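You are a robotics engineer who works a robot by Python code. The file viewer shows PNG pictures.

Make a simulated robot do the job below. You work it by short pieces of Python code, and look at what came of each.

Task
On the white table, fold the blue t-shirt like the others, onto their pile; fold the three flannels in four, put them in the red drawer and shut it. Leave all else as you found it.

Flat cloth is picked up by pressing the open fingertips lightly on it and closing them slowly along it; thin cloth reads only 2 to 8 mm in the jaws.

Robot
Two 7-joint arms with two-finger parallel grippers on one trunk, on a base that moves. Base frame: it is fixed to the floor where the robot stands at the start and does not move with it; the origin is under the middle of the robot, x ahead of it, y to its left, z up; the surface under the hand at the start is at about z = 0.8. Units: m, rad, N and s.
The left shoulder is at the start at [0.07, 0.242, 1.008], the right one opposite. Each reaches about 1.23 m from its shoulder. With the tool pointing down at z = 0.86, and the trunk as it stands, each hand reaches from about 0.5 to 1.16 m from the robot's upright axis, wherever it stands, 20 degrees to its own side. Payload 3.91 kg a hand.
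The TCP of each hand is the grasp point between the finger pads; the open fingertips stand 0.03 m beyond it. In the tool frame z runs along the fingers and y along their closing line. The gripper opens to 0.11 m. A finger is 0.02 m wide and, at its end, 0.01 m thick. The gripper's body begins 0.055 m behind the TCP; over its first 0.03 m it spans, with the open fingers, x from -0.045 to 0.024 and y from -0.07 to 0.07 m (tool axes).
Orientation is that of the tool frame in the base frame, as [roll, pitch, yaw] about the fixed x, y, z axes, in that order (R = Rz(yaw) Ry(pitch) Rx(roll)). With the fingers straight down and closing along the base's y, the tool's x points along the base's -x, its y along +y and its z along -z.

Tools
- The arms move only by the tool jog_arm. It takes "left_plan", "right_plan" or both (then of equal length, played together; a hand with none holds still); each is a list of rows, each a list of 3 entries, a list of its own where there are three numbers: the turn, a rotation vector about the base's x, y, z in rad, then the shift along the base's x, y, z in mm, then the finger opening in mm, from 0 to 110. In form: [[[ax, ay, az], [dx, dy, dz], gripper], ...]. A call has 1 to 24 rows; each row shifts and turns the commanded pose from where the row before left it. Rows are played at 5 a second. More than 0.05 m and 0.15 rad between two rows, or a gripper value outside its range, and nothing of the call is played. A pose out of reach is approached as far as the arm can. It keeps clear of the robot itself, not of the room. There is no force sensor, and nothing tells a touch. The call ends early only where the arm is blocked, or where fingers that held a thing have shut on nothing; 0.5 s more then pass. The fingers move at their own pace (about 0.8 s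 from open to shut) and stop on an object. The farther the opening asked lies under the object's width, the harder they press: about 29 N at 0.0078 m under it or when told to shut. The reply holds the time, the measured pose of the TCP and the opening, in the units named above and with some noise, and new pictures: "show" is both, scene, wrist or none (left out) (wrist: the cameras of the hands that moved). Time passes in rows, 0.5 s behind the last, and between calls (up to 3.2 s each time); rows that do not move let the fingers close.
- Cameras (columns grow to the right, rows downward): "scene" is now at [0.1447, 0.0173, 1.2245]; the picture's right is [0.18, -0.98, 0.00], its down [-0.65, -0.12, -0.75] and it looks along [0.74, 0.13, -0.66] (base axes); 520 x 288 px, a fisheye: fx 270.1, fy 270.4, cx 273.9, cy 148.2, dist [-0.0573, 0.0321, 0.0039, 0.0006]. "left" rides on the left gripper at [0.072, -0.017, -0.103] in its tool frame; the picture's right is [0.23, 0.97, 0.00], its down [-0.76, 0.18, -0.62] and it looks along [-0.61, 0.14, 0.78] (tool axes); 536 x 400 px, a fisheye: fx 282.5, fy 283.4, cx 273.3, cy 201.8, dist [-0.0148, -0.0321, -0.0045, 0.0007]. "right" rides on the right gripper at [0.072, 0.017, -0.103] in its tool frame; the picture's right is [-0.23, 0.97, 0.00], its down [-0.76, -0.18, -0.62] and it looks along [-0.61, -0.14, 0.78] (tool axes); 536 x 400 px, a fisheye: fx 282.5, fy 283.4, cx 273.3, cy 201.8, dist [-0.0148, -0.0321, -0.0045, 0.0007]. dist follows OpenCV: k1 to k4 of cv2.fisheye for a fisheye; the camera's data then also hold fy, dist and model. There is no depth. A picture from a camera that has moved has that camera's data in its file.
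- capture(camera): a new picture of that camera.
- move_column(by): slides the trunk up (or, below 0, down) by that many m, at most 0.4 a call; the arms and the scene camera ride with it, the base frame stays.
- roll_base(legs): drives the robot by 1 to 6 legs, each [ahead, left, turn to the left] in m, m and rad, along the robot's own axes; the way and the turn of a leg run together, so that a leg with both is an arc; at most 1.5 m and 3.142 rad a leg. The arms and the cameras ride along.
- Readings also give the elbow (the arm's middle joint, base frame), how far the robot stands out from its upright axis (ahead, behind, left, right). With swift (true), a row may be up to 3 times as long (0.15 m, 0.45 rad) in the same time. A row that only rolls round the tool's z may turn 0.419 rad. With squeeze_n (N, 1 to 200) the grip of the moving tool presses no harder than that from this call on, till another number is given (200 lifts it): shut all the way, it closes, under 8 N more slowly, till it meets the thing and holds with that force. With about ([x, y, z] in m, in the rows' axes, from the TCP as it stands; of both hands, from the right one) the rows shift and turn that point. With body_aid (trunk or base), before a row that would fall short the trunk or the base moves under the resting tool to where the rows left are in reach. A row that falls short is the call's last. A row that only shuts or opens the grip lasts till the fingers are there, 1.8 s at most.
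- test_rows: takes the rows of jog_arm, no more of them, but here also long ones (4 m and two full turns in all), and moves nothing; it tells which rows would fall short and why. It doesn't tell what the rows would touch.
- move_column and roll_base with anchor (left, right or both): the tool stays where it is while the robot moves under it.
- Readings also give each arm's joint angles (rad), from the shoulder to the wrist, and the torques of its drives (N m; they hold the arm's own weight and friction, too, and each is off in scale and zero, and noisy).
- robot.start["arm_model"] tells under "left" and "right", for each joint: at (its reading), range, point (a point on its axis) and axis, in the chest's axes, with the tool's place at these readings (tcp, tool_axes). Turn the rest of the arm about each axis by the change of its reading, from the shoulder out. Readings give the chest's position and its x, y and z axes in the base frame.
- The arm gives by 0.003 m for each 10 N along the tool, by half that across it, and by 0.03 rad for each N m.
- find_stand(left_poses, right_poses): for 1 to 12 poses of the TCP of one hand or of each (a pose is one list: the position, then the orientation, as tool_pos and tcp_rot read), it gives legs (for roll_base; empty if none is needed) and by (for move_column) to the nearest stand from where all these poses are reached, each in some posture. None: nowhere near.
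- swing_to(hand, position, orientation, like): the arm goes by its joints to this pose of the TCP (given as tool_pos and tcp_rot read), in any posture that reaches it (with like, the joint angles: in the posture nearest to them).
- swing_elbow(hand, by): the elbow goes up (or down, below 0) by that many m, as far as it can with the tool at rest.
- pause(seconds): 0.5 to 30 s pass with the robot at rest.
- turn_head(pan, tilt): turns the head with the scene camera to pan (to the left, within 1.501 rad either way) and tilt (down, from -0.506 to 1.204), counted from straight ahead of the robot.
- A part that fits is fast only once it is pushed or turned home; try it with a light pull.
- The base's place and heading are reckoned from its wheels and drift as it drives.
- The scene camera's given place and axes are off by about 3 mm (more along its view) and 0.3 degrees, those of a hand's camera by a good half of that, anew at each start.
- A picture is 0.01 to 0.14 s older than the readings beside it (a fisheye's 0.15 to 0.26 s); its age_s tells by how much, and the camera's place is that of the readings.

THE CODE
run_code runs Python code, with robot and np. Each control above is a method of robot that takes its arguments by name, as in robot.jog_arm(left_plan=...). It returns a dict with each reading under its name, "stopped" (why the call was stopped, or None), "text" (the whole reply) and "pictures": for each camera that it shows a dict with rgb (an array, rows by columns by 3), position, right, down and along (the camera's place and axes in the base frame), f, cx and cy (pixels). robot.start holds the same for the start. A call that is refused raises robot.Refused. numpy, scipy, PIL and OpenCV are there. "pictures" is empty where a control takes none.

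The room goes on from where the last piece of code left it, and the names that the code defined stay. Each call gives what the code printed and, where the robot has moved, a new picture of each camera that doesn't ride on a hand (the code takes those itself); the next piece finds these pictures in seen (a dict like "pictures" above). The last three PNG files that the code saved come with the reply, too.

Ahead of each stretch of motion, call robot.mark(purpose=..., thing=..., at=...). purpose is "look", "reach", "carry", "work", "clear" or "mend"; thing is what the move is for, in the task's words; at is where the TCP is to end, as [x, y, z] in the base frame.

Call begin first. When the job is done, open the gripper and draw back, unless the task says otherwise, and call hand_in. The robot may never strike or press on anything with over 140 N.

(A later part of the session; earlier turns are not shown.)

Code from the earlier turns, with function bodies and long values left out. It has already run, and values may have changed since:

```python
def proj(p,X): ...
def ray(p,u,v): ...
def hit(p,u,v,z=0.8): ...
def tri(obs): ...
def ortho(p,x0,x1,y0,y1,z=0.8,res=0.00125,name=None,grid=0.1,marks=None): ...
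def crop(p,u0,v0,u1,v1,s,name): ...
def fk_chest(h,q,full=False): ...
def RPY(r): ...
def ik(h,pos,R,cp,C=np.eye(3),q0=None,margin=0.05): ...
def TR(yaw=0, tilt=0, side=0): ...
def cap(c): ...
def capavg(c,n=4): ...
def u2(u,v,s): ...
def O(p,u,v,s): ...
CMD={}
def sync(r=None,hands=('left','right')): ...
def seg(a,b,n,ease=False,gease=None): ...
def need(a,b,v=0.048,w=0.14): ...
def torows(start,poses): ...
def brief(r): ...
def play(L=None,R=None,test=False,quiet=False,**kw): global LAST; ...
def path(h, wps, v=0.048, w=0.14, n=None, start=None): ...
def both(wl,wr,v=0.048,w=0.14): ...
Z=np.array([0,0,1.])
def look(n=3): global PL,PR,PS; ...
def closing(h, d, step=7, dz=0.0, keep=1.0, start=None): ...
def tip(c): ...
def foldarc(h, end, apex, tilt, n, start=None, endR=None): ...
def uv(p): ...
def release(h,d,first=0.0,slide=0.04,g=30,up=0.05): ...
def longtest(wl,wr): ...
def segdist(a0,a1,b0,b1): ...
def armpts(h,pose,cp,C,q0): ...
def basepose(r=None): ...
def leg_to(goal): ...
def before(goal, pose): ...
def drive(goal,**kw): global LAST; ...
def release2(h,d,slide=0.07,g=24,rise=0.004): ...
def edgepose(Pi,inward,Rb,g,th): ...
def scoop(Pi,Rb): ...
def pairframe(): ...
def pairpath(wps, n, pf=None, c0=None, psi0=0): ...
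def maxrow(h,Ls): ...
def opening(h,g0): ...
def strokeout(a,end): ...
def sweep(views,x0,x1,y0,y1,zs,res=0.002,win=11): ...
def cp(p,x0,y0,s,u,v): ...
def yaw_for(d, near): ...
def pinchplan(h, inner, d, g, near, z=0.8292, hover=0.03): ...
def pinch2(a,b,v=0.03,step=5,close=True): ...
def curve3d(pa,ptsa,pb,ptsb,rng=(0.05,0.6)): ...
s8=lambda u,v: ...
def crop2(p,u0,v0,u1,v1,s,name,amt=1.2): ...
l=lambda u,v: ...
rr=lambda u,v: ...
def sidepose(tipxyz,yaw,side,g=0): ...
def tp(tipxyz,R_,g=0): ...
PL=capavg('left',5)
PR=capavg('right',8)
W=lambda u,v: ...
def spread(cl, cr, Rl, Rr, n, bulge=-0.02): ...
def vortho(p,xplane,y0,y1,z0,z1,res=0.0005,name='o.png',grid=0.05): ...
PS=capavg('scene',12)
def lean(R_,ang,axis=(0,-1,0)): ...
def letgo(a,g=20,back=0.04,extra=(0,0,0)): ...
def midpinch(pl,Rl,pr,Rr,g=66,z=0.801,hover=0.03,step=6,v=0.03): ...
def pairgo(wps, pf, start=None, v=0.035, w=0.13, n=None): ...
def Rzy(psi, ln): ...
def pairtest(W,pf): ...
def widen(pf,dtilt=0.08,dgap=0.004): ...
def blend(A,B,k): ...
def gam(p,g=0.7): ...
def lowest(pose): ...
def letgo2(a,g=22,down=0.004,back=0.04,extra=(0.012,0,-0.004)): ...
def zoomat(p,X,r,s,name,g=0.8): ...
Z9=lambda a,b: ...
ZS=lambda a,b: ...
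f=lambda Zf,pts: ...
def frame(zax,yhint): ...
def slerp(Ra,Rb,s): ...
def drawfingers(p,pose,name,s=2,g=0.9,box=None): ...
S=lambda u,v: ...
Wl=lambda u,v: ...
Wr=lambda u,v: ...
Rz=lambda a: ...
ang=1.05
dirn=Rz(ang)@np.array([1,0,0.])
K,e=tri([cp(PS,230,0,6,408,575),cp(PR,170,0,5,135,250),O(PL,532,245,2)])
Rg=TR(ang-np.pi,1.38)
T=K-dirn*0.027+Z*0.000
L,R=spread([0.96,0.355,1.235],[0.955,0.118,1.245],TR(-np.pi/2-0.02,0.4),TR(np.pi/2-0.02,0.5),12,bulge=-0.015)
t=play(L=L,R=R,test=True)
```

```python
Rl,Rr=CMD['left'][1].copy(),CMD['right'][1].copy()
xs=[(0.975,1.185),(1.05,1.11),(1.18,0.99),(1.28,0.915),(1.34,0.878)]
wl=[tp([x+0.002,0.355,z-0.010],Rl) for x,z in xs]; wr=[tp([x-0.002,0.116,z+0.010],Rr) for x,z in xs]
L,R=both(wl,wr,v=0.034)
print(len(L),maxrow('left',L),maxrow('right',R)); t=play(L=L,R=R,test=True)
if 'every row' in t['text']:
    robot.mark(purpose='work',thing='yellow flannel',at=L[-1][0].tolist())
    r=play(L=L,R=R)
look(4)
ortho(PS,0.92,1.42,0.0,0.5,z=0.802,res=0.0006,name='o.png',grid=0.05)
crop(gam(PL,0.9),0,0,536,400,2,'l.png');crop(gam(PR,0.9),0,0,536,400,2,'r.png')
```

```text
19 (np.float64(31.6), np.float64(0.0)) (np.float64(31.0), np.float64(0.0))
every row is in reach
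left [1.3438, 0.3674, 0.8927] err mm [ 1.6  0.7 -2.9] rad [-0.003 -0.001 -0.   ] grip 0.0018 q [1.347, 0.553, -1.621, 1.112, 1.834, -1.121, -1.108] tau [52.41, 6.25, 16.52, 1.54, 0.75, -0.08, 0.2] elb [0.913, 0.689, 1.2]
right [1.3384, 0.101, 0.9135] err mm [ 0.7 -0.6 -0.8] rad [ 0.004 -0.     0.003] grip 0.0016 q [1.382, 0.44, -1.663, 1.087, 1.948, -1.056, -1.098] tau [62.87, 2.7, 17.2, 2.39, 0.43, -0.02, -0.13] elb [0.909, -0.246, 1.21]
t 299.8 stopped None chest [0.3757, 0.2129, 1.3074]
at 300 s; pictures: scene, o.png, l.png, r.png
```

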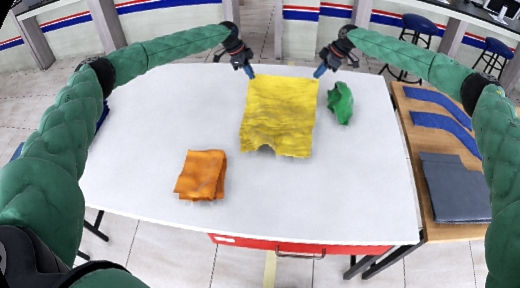

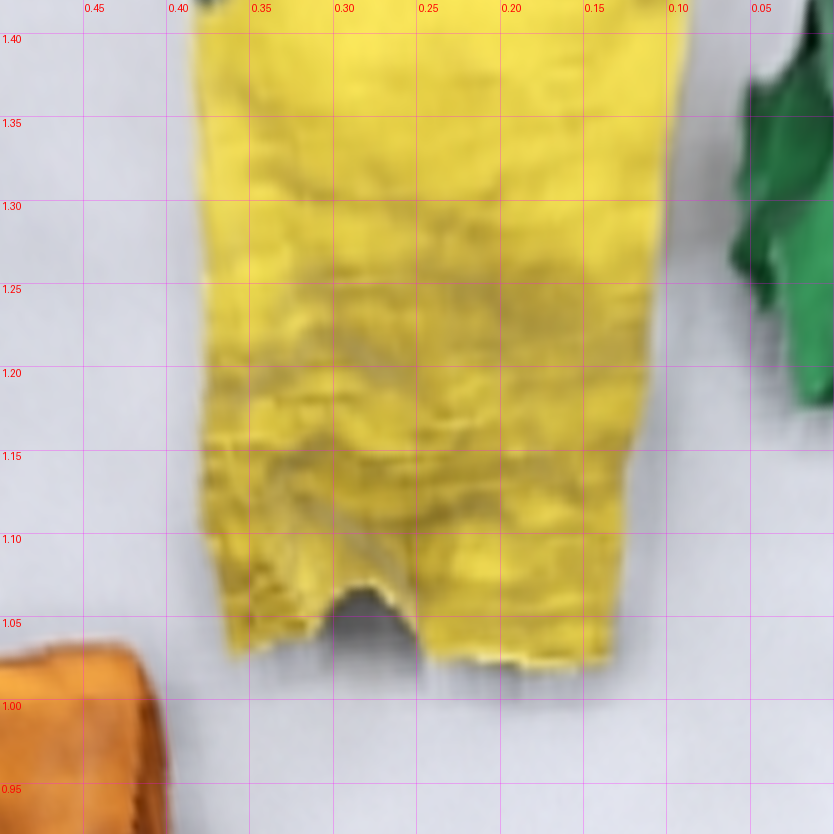

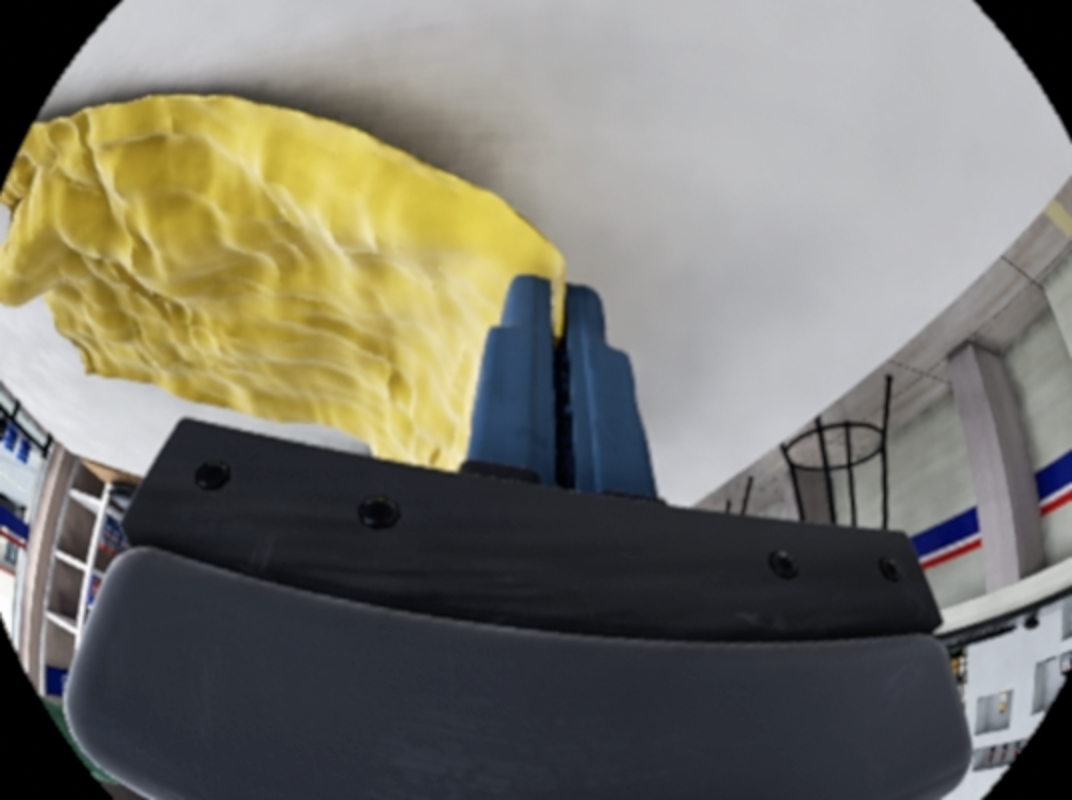

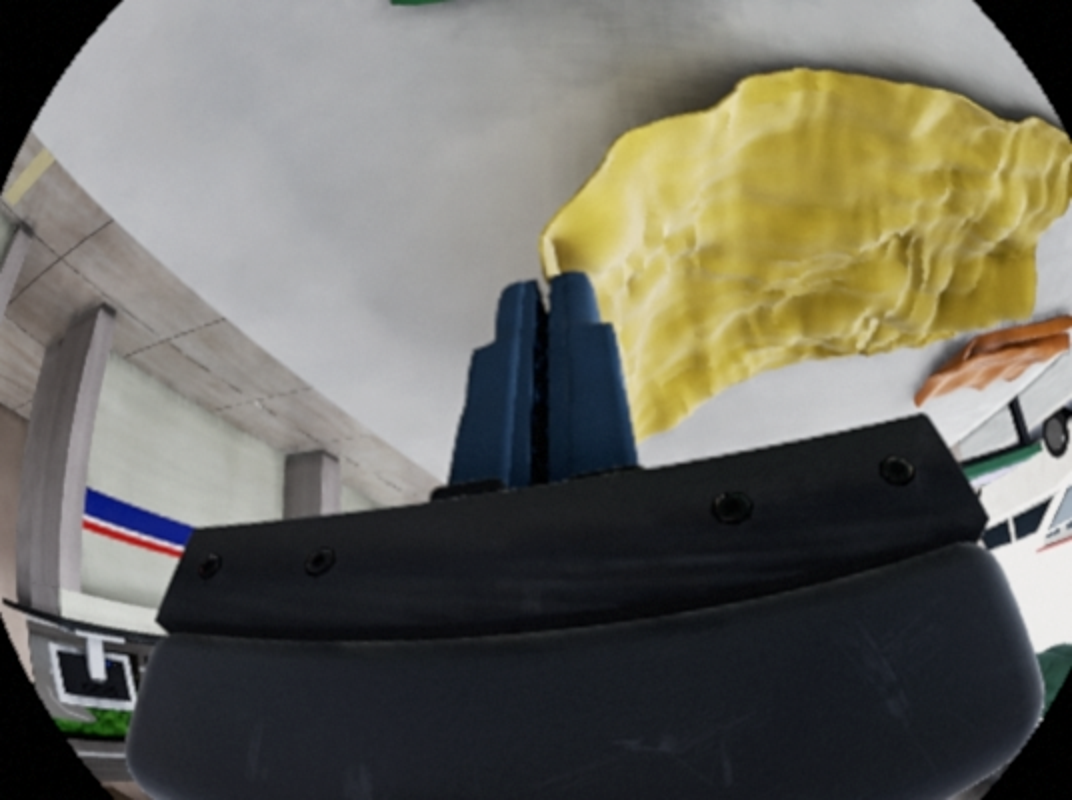

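```python
Rl,Rr=CMD['left'][1].copy(),CMD['right'][1].copy()
L=path('left',[tp([1.358,0.355,0.835],lean(Rl,-0.1)),tp([1.363,0.355,0.811],lean(Rl,-0.15))],n=4)
R=path('right',[tp([1.366,0.116,0.85],lean(Rr,-0.1)),tp([1.380,0.115,0.814],lean(Rr,-0.15))],n=4)
L+=[tp([1.364,0.355,0.811],lean(Rl,-0.1),22),tp([1.378,0.357,0.811],lean(Rl,-0.05),22),tp([1.395,0.359,0.811],lean(Rl,0.0),22),tp([1.41,0.361,0.816],lean(Rl,0.05),22),tp([1.405,0.361,0.85],lean(Rl,0.05),26)]
R+=[tp([1.381,0.115,0.814],lean(Rr,-0.1),20),tp([1.388,0.113,0.816],lean(Rr,-0.05),20),tp([1.396,0.11,0.822],lean(Rr,0.0),20),tp([1.40,0.11,0.835],lean(Rr,0.05),20),tp([1.395,0.112,0.86],lean(Rr,0.05),26)]
print([lowest(p)[1] for p in L[3:]],[lowest(p)[1] for p in R[3:]])
wl=[tp([1.25,0.35,0.92],TR(-np.pi/2,0.2),45),tp([1.06,0.335,0.90],TR(-np.pi/2,0.0),56)]
wr=[tp([1.25,0.13,0.92],TR(np.pi/2,0.25),45),tp([1.06,0.16,0.90],TR(np.pi/2,0.0),56)]
n=11
L2=path('left',wl,n=n,start=L[-1]);R2=path('right',wr,n=n,start=R[-1])
print(maxrow('left',L+L2),maxrow('right',R+R2)); t=play(L=L+L2,R=R+R2,test=True)
```

```text
[np.float64(0.8056), np.float64(0.805), np.float64(0.8061), np.float64(0.8071), np.float64(0.8111), np.float64(0.845)] [np.float64(0.8078), np.float64(0.8073), np.float64(0.8102), np.float64(0.8172), np.float64(0.8292), np.float64(0.8541)]
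(np.float64(36.0), np.float64(0.05)) (np.float64(35.5), np.float64(0.056))
every row is in reach
at 300 s; pictures: scene
```

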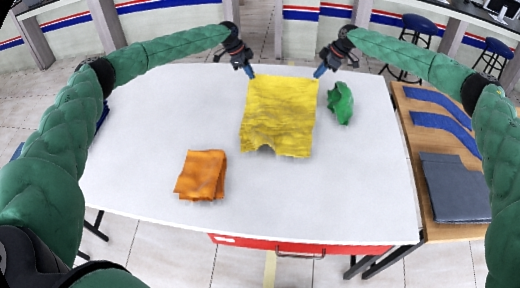

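```python
L=[[p[0]+Z*0.002,p[1],p[2]] for p in L]
robot.mark(purpose='work',thing='yellow flannel',at=L[3][0].tolist())
r=play(L=L,R=R)
robot.mark(purpose='reach',thing='yellow flannel',at=L2[-1][0].tolist())
r=play(L=L2,R=R2)
look(5)
ortho(PS,0.95,1.45,0.0,0.5,z=0.802,res=0.0006,name='o.png',grid=0.05)
ortho(gam(PL,0.9),0.95,1.45,0.05,0.45,z=0.802,res=0.0005,name='l.png',grid=0.05)
ortho(gam(PR,0.9),0.95,1.45,0.05,0.45,z=0.802,res=0.0005,name='r.png',grid=0.05)
```

```text
left [1.4048, 0.3731, 0.8775] err mm [ 0.9  0.4 -2.1] rad [ 0.001  0.002 -0.001] grip 0.0258 q [1.328, 0.44, -1.587, 0.859, 1.848, -1.133, -1.262] tau [54.5, 4.54, 14.04, 2.03, 0.95, -0.02, 0.06] elb [0.934, 0.632, 1.185]
right [1.3939, 0.0974, 0.8854] err mm [ 0.5 -0.2 -0.9] rad [0.003 0.001 0.004] grip 0.0256 q [1.344, 0.328, -1.627, 0.836, 1.965, -1.07, -1.255] tau [66.75, 1.36, 14.25, 3.53, 0.35, -0.21, -0.24] elb [0.925, -0.189, 1.187]
t 302.7 stopped None chest [0.3761, 0.2128, 1.3063]
left [1.0601, 0.3353, 0.9286] err mm [ 0.1  0.3 -1.4] rad [-0.002  0.004  0.003] grip 0.0548 q [1.538, 0.74, -1.887, 1.943, 1.412, -1.264, -0.3] tau [41.06, 2.72, 18.2, 3.05, 0.72, -0.31, 0.03] elb [0.871, 0.776, 1.2821]
right [1.0591, 0.1595, 0.9304] err mm [-0.9 -0.5  0.4] rad [-0.002  0.004 -0.   ] grip 0.0558 q [1.641, 0.497, -2.007, 1.864, 1.503, -1.168, -0.236] tau [53.26, -1.47, 17.58, 2.17, 0.37, -0.17, -0.28] elb [0.904, -0.277, 1.326]
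t 306.0 stopped None chest [0.3725, 0.2134, 1.3069]
at 306 s; pictures: scene, o.png, l.png, r.png
```

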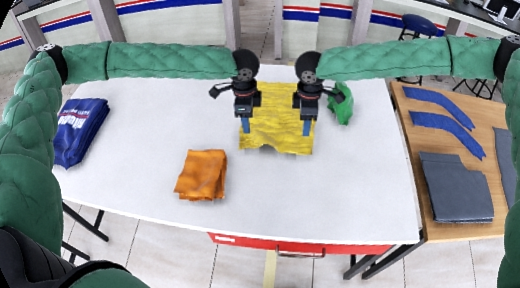

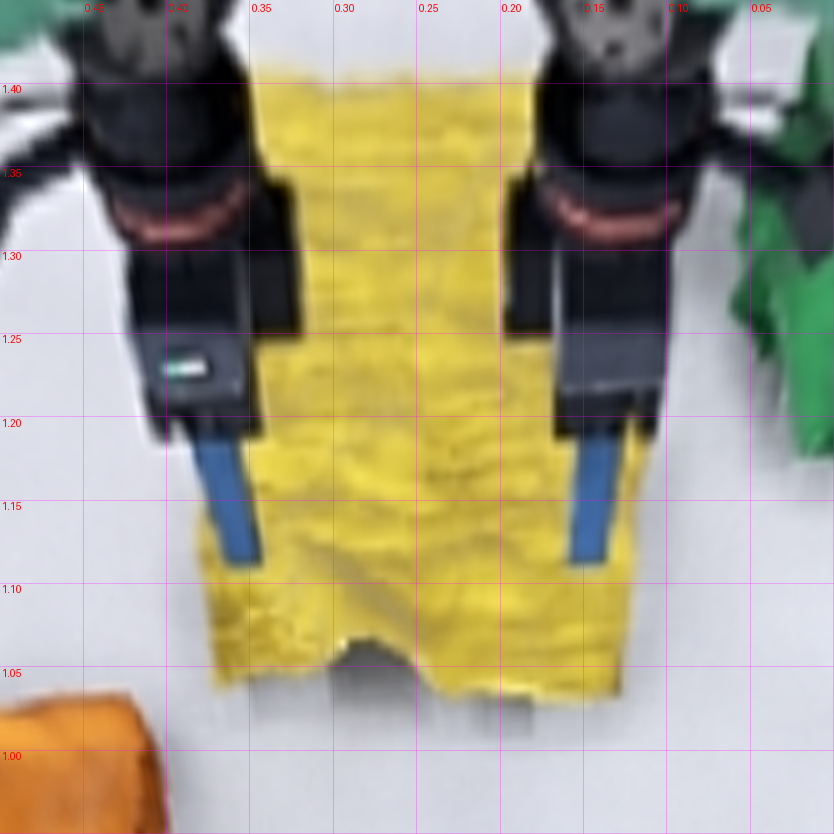

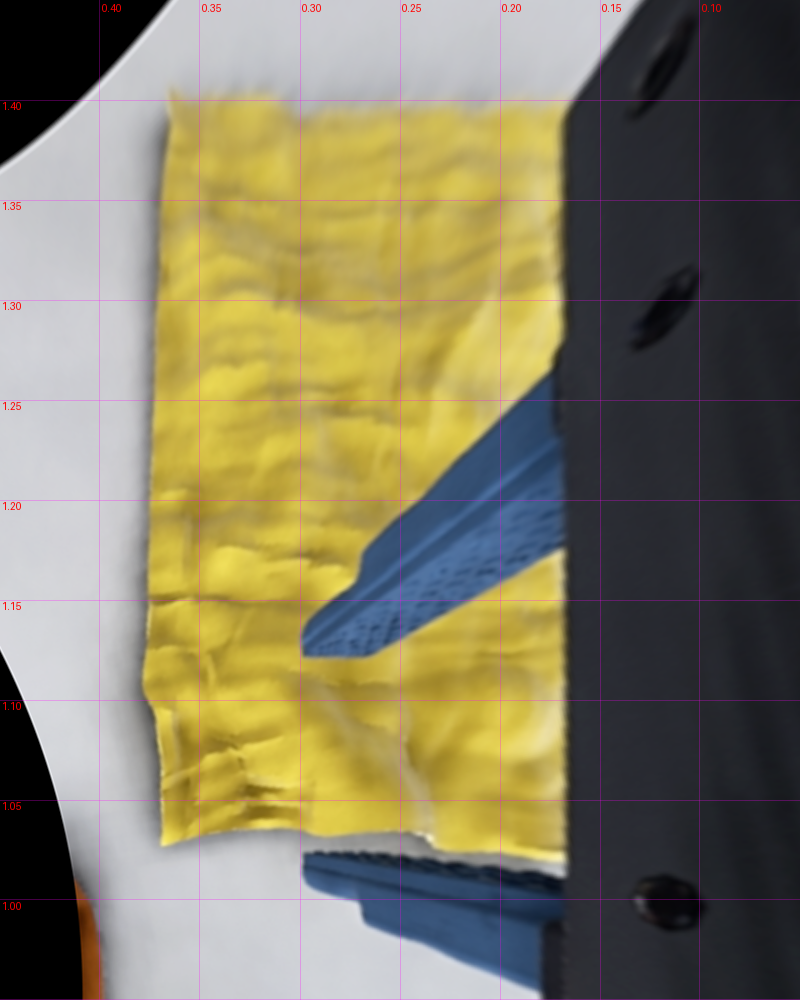

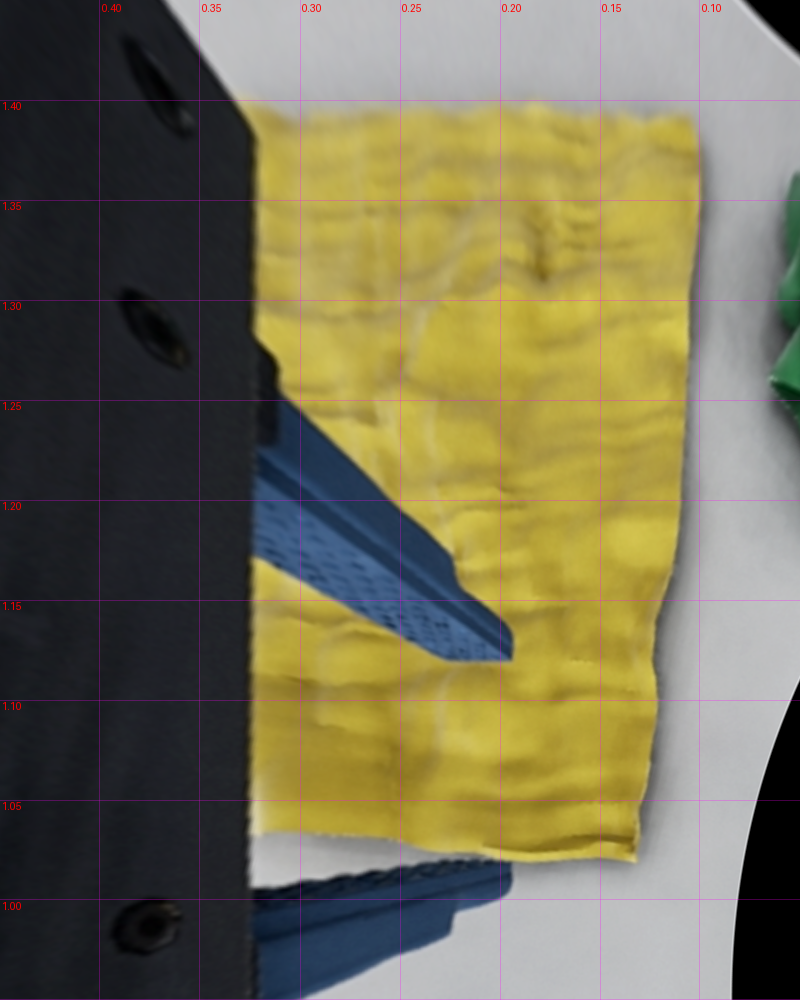

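```python
A_=pinchplan('left',[1.088,0.351],[1,0],51,-np.pi/2,z=0.8288)
B_=pinchplan('right',[1.079,0.148],[1,0],51,np.pi/2,z=0.8283)
L,R=pinch2(A_,B_,step=6)
print(len(L),maxrow('left',L),maxrow('right',R)); t=play(L=L,R=R,test=True)
if 'every row' in t['text']:
    robot.mark(purpose='reach',thing='yellow flannel',at=L[-1][0].tolist())
    r=play(L=L,R=R)
look(2)
crop2(gam(PL,0.9),100,0,420,260,3,'l.png');crop2(gam(PR,0.9),120,0,440,260,3,'r.png');crop2(PS,200,50,360,180,6,'s.png')
```

```text
16 (np.float64(23.1), np.float64(0.0)) (np.float64(23.1), np.float64(0.0))
every row is in reach
left [1.0857, 0.3509, 0.8311] err mm [-0.3 -0.1  2.3] rad [-0.003  0.002  0.002] grip 0.0068 q [1.436, 0.703, -1.937, 1.801, 1.346, -1.152, -0.368] tau [36.65, 4.85, 12.69, 1.97, 0.07, 0.02, 0.09] elb [0.877, 0.761, 1.236]
right [1.0757, 0.1468, 0.8314] err mm [-1.3 -1.2  3.1] rad [-0.004  0.004 -0.002] grip 0.0064 q [1.529, 0.466, -2.061, 1.744, 1.428, -1.079, -0.279] tau [50.09, -0.09, 13.14, 2.18, -0.23, -0.12, -0.11] elb [0.91, -0.263, 1.269]
t 309.3 stopped None chest [0.3705, 0.2133, 1.3065]
at 309 s; pictures: scene, l.png, r.png, s.png
```

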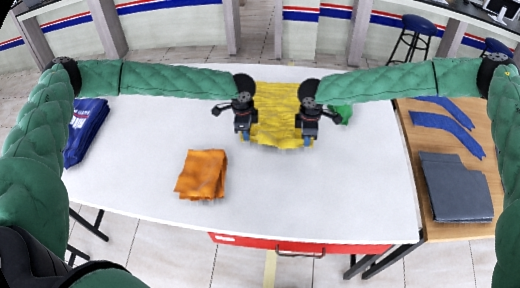

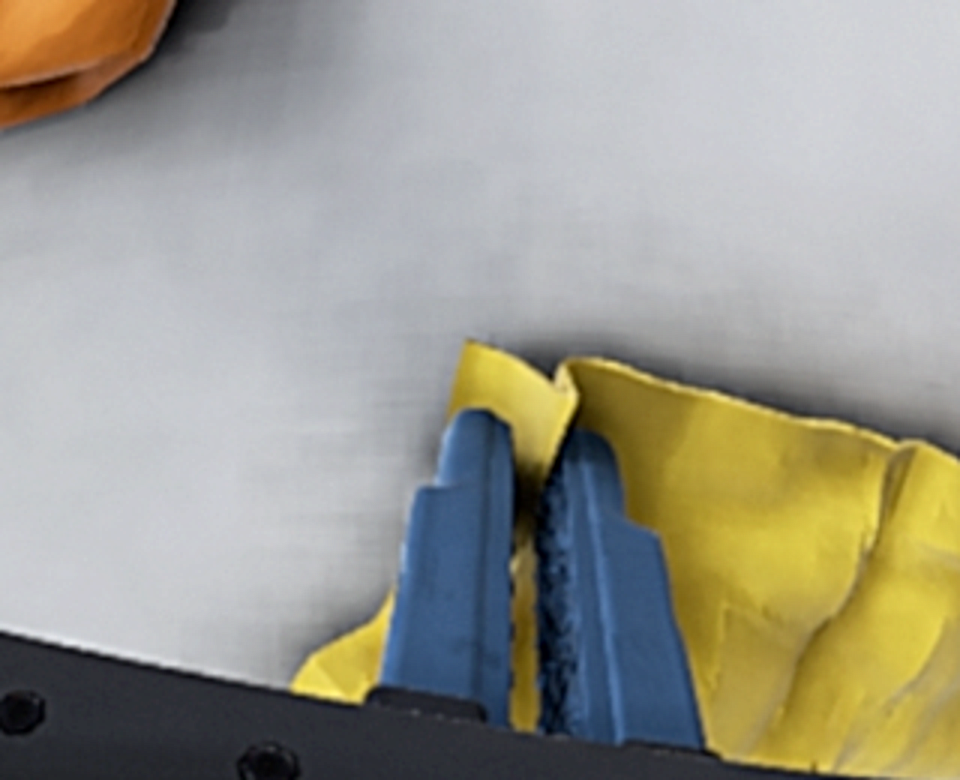

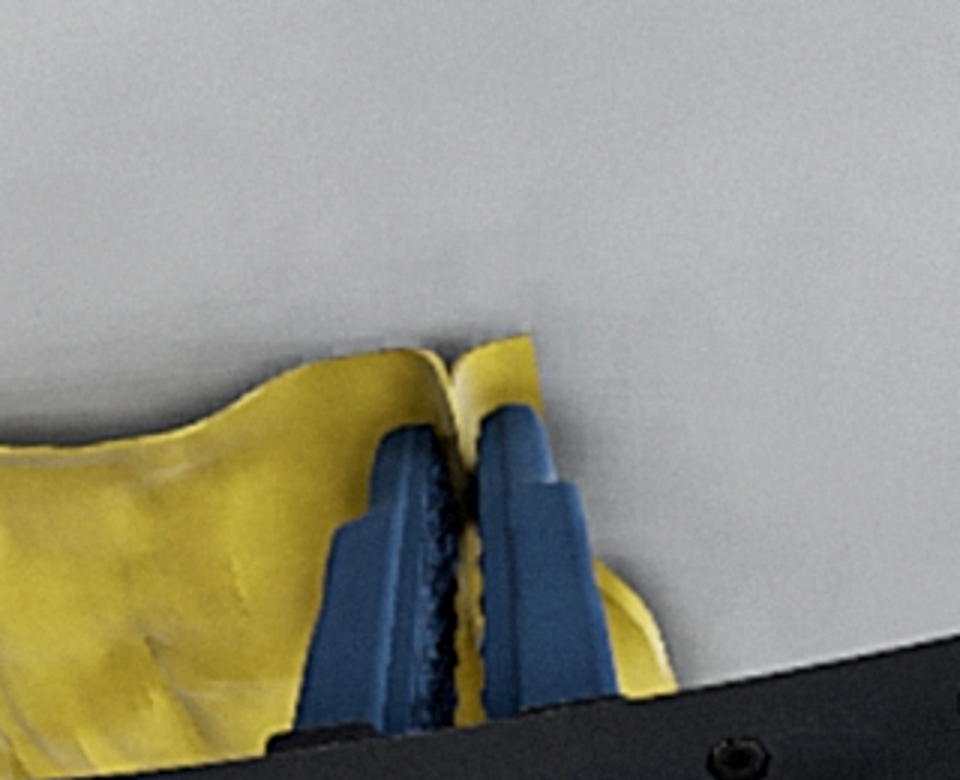

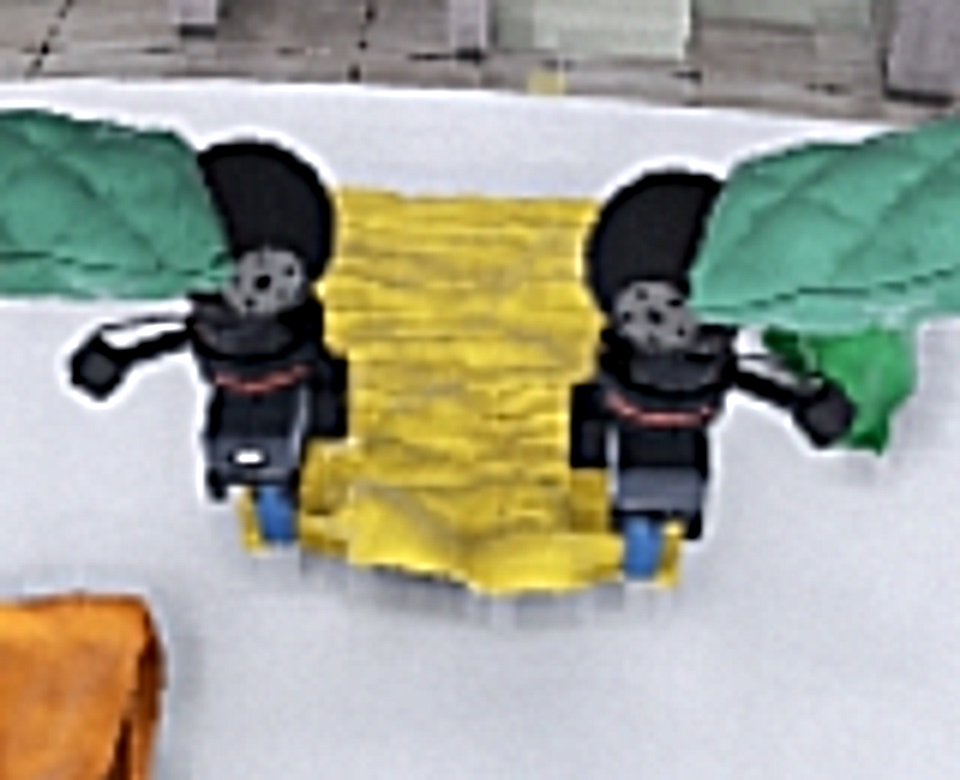

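```python
Rl,Rr=CMD['left'][1].copy(),CMD['right'][1].copy()
tl,tr=tip(CMD['left']),tip(CMD['right']); print(tl,tr)
yl,yr=0.343,0.119
L=seg(CMD['left'],tp(tl+[0,0,0.012],Rl),2);R=seg(CMD['right'],tp(tr+[0,-0.006,0.012],Rr),2)
wl=[tp([1.04,yl+0.003,0.83],Rl),tp([0.995,yl,0.845],lean(Rl,0.1)),tp([1.01,yl,0.90],lean(Rl,0.1))]
wr=[tp([1.031,yr+0.005,0.83],Rr),tp([0.986,yr,0.845],lean(Rr,0.1)),tp([1.001,yr,0.90],lean(Rr,0.1))]
L+=path('left',wl,n=8,start=L[-1]);R+=path('right',wr,n=8,start=R[-1])
print(len(L),maxrow('left',L),maxrow('right',R)); t=play(L=L,R=R,test=True)
if 'every row' in t['text']:
    robot.mark(purpose='work',thing='yellow flannel',at=[1.24,yl,0.845])
    r=play(L=L,R=R)
look(3)
ortho(gam(PL,0.9),0.95,1.40,0.05,0.45,z=0.802,res=0.0005,name='l.png',grid=0.05)
ortho(gam(PR,0.9),0.95,1.40,0.05,0.45,z=0.802,res=0.0005,name='r.png',grid=0.05)
crop2(PS,200,50,360,180,6,'s.png')
```

```text
[1.086  0.351  0.7988] [1.077  0.148  0.7983]
10 (np.float64(20.6), np.float64(0.043)) (np.float64(21.2), np.float64(0.044))
every row is in reach
left [1.0073, 0.3433, 0.929] err mm [ 0.3  0.3 -0.9] rad [-0.     0.004  0.002] grip 0.0024 q [1.543, 0.796, -1.923, 2.103, 1.248, -1.244, -0.155] tau [37.72, 2.62, 17.24, 3.92, 0.45, -0.16, 0.09] elb [0.852, 0.8, 1.284]
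right [0.9973, 0.1181, 0.9305] err mm [-0.7 -0.9  0.6] rad [ 0.003  0.005 -0.002] grip 0.0024 q [1.672, 0.6, -2.07, 2.07, 1.312, -1.131, -0.077] tau [49.7, -1.6, 16.57, 2.94, 0.1, -0.27, -0.23] elb [0.874, -0.327, 1.338]
t 312.3 stopped None chest [0.3717, 0.2131, 1.3075]
at 312 s; pictures: scene, l.png, r.png, s.png
```

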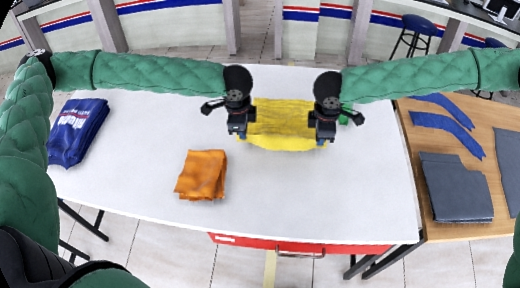

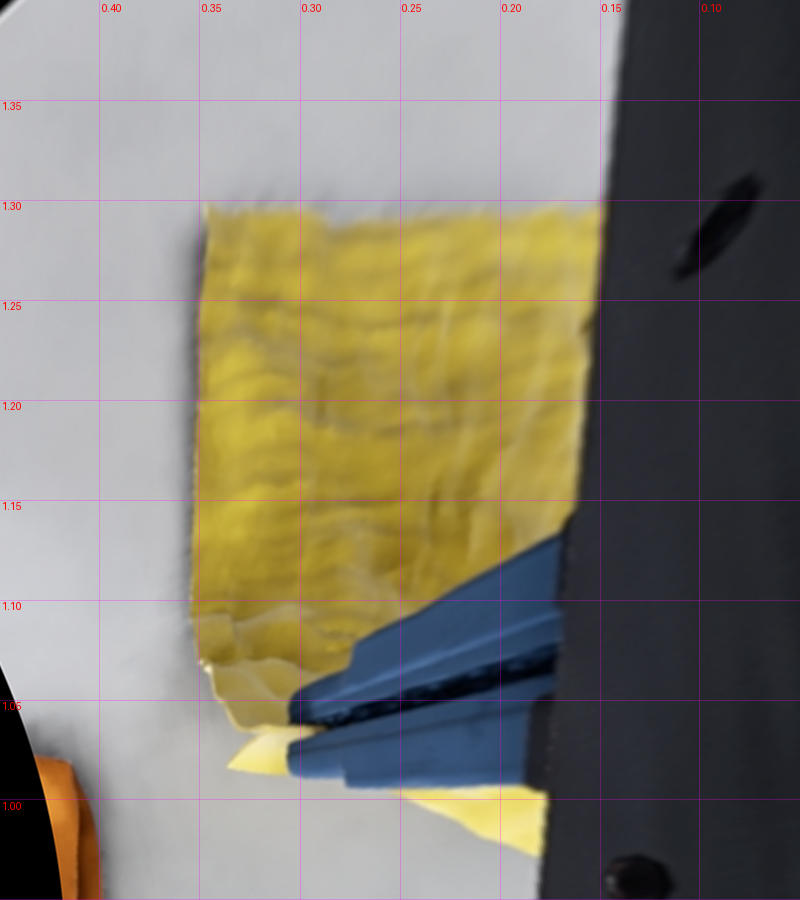

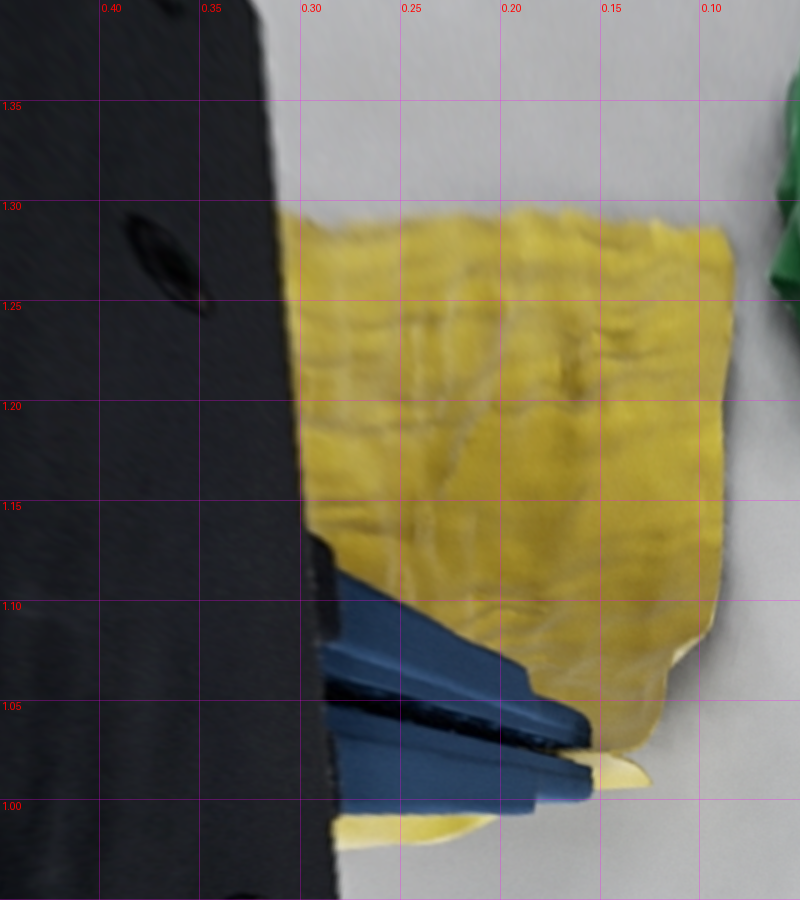

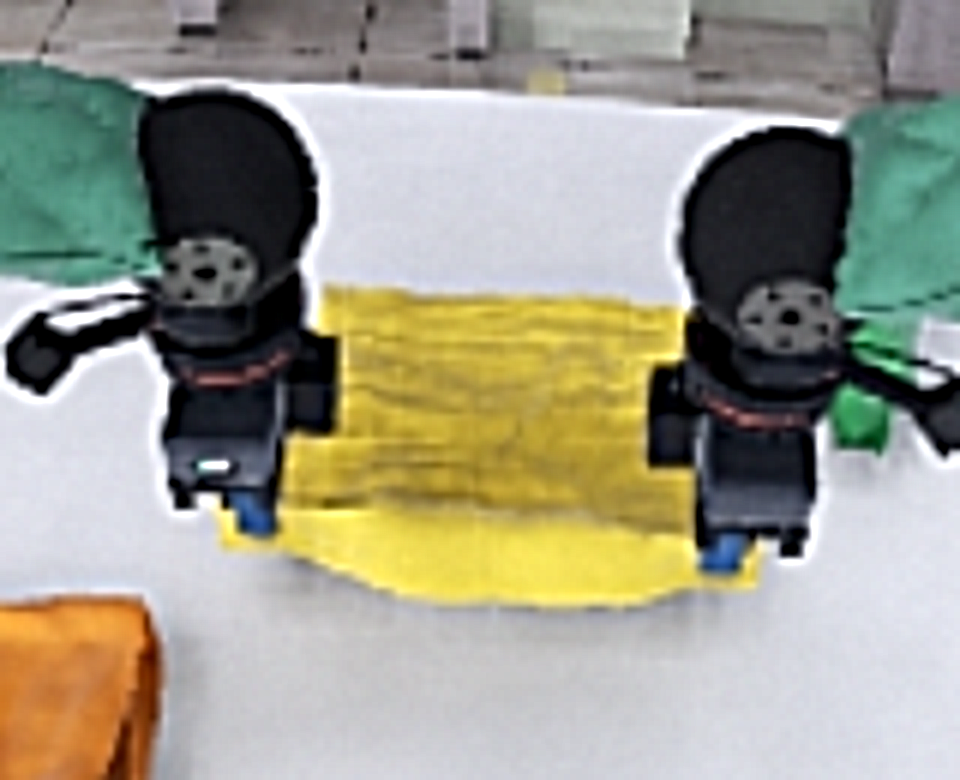

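```python
yl2,yr2=0.330,0.103
wl=[tp([1.06,0.340,0.925],lean(Rl,-0.05)),tp([1.13,0.335,0.925],lean(Rl,-0.2)),tp([1.20,yl2,0.88],lean(Rl,-0.35)),tp([1.232,yl2,0.818],lean(Rl,-0.4))]
wr=[tp([1.051,0.115,0.925],lean(Rr,-0.05)),tp([1.121,0.109,0.925],lean(Rr,-0.2)),tp([1.191,yr2,0.88],lean(Rr,-0.35)),tp([1.224,yr2,0.818],lean(Rr,-0.4))]
L,R=both(wl,wr,v=0.028)
print(len(L),maxrow('left',L),maxrow('right',R)); t=play(L=L,R=R,test=True)
if 'every row' in t['text']:
    r=play(L=L,R=R)
look(3)
crop(gam(PL,0.9),0,0,536,400,2,'l.png');crop(gam(PR,0.9),0,0,536,400,2,'r.png')
ortho(PS,0.95,1.45,0.0,0.5,z=0.804,res=0.0006,name='o.png',grid=0.05)
```

```text
12 (np.float64(26.9), np.float64(0.057)) (np.float64(27.0), np.float64(0.057))
every row is in reach
left [1.2441, 0.3298, 0.8437] err mm [ 0.4 -0.2 -1.9] rad [-0.002 -0.005  0.   ] grip 0.0024 q [1.4, 0.426, -1.834, 1.136, 1.831, -1.485, -0.864] tau [53.0, 3.79, 15.65, 0.49, 0.77, -0.54, 0.18] elb [0.942, 0.626, 1.212]
right [1.2351, 0.1021, 0.8459] err mm [-0.6 -0.9  0.3] rad [ 0.004 -0.002  0.002] grip 0.0024 q [1.459, 0.312, -1.957, 1.1, 1.932, -1.44, -0.894] tau [63.26, -0.14, 13.73, 0.34, 0.24, -0.56, -0.16] elb [0.936, -0.184, 1.235]
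t 315.2 stopped None chest [0.3765, 0.2129, 1.3069]
at 315 s; pictures: scene, l.png, r.png, o.png
```

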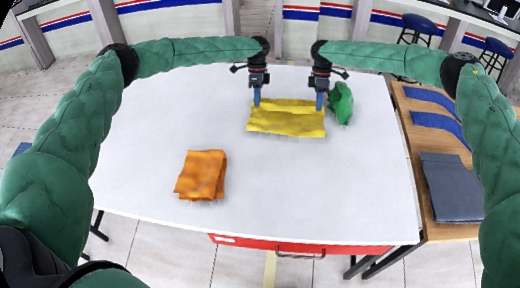

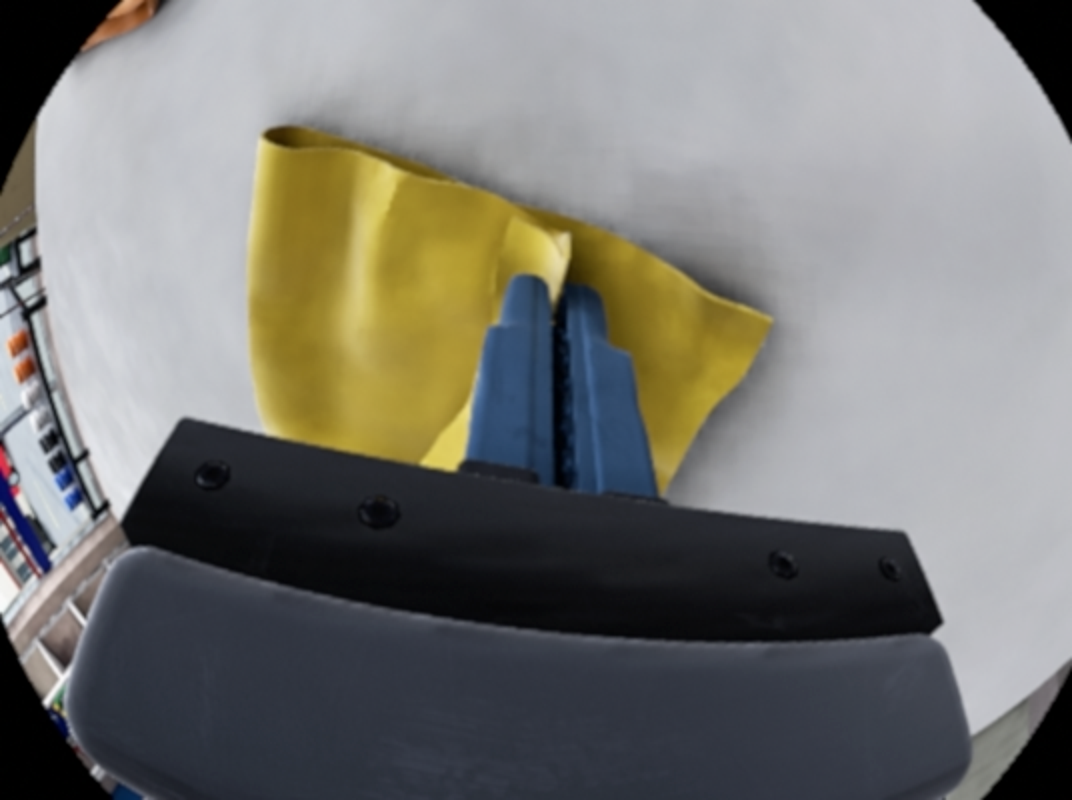

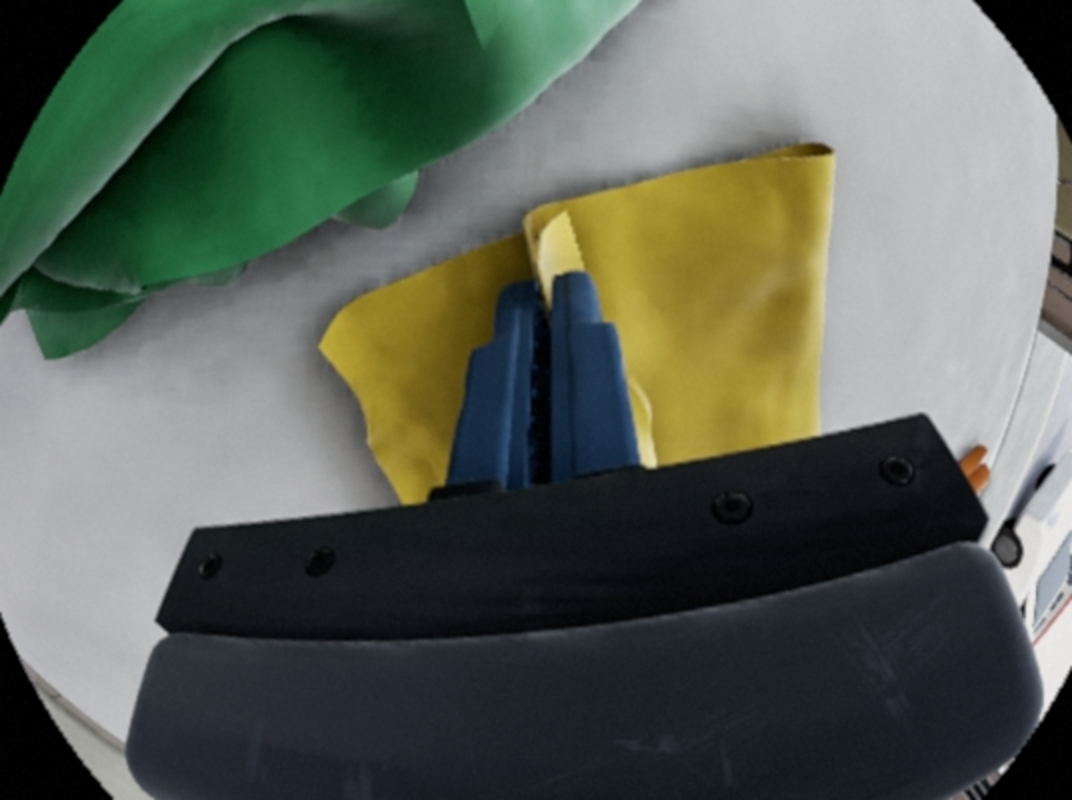

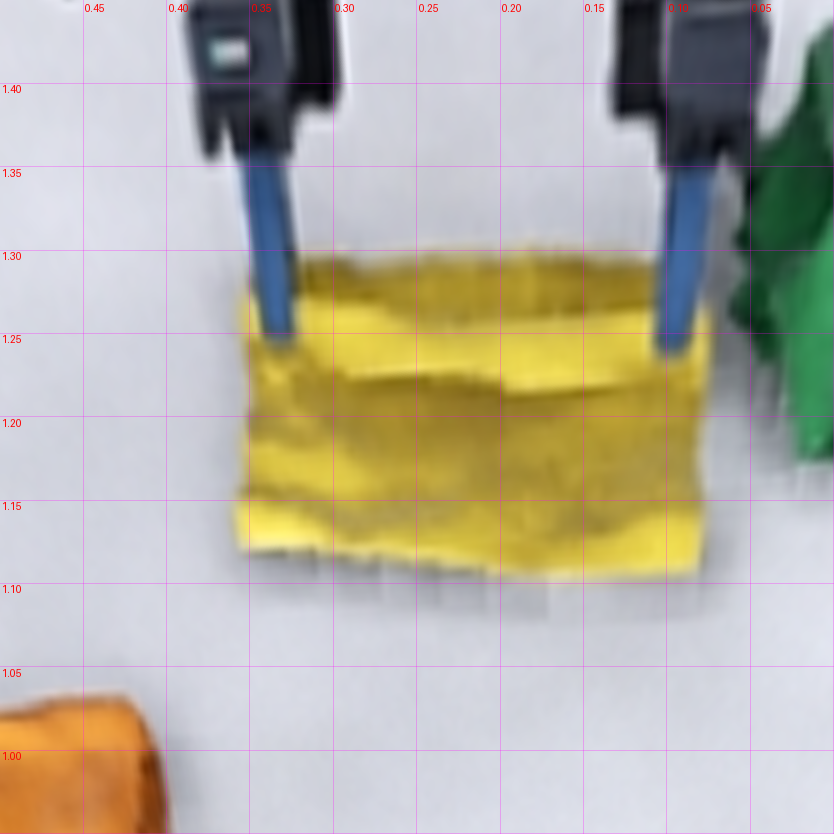

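```python
def unroll(h,Rb,d,slide=0.075,z=0.812,ln=(-0.35,-0.15),out=(0,0,0),axis=(0,-1,0),g=24):
    t0=tip(CMD[h]); d=np.array(d,float); out=np.array(out,float); P_=[]
    for s,gg in [(0.08,g*0.7),(0.17,g),(0.4,g),(0.62,g),(0.85,g),(1.05,g),(1.25,g)]:
        p=t0+d*slide*s+out*s; p[2]=z+0.003*(s<0.2)+0.012*(s>1.1)
        P_.append(tp(p,lean(Rb,ln[0]+(ln[1]-ln[0])*min(1,s),axis),gg))
    return P_
L=unroll('left',Rl,[1,0,0],z=0.8145,out=(0,0.003,0));R=unroll('right',Rr,[1,0,0],z=0.8125,out=(0,-0.003,0))
print([lowest(p)[1] for p in L],[lowest(p)[1] for p in R])
L+=path('left',[tp([1.30,0.335,0.90],lean(Rl,0.0),40)],n=3,start=L[-1]);R+=path('right',[tp([1.29,0.11,0.90],lean(Rr,0.0),40)],n=3,start=R[-1])
print(len(L),maxrow('left',L),maxrow('right',R)); t=play(L=L,R=R,test=True)
if 'every row' in t['text']:
    r=play(L=L,R=R)
look(3)
crop(gam(PL,0.9),0,0,536,400,2,'l.png');crop(gam(PR,0.9),0,0,536,400,2,'r.png')
ortho(PS,0.95,1.45,0.0,0.5,z=0.804,res=0.0006,name='o.png',grid=0.05)
```

```text
[np.float64(0.8115), np.float64(0.8107), np.float64(0.8086), np.float64(0.8096), np.float64(0.8106), np.float64(0.8112), np.float64(0.8232)] [np.float64(0.8095), np.float64(0.8087), np.float64(0.8066), np.float64(0.8076), np.float64(0.8086), np.float64(0.8092), np.float64(0.8212)]
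10 (np.float64(29.2), np.float64(0.066)) (np.float64(30.4), np.float64(0.066))
every row is in reach
left [1.3003, 0.3348, 0.928] err mm [ 0.3 -0.2 -2. ] rad [-0.     0.002  0.   ] grip 0.0404 q [1.529, 0.494, -1.854, 1.29, 1.611, -1.264, -0.74] tau [51.95, 2.91, 17.61, -0.65, 0.6, -0.24, 0.04] elb [0.937, 0.661, 1.276]
right [1.2894, 0.1101, 0.9304] err mm [-0.6  0.1  0.4] rad [0.002 0.002 0.002] grip 0.0404 q [1.6, 0.361, -1.981, 1.258, 1.721, -1.192, -0.744] tau [62.36, 0.1, 15.17, -1.32, 0.29, -0.34, -0.21] elb [0.933, -0.209, 1.307]
t 317.9 stopped None chest [0.3744, 0.213, 1.3062]
at 318 s; pictures: scene, l.png, r.png, o.png
```

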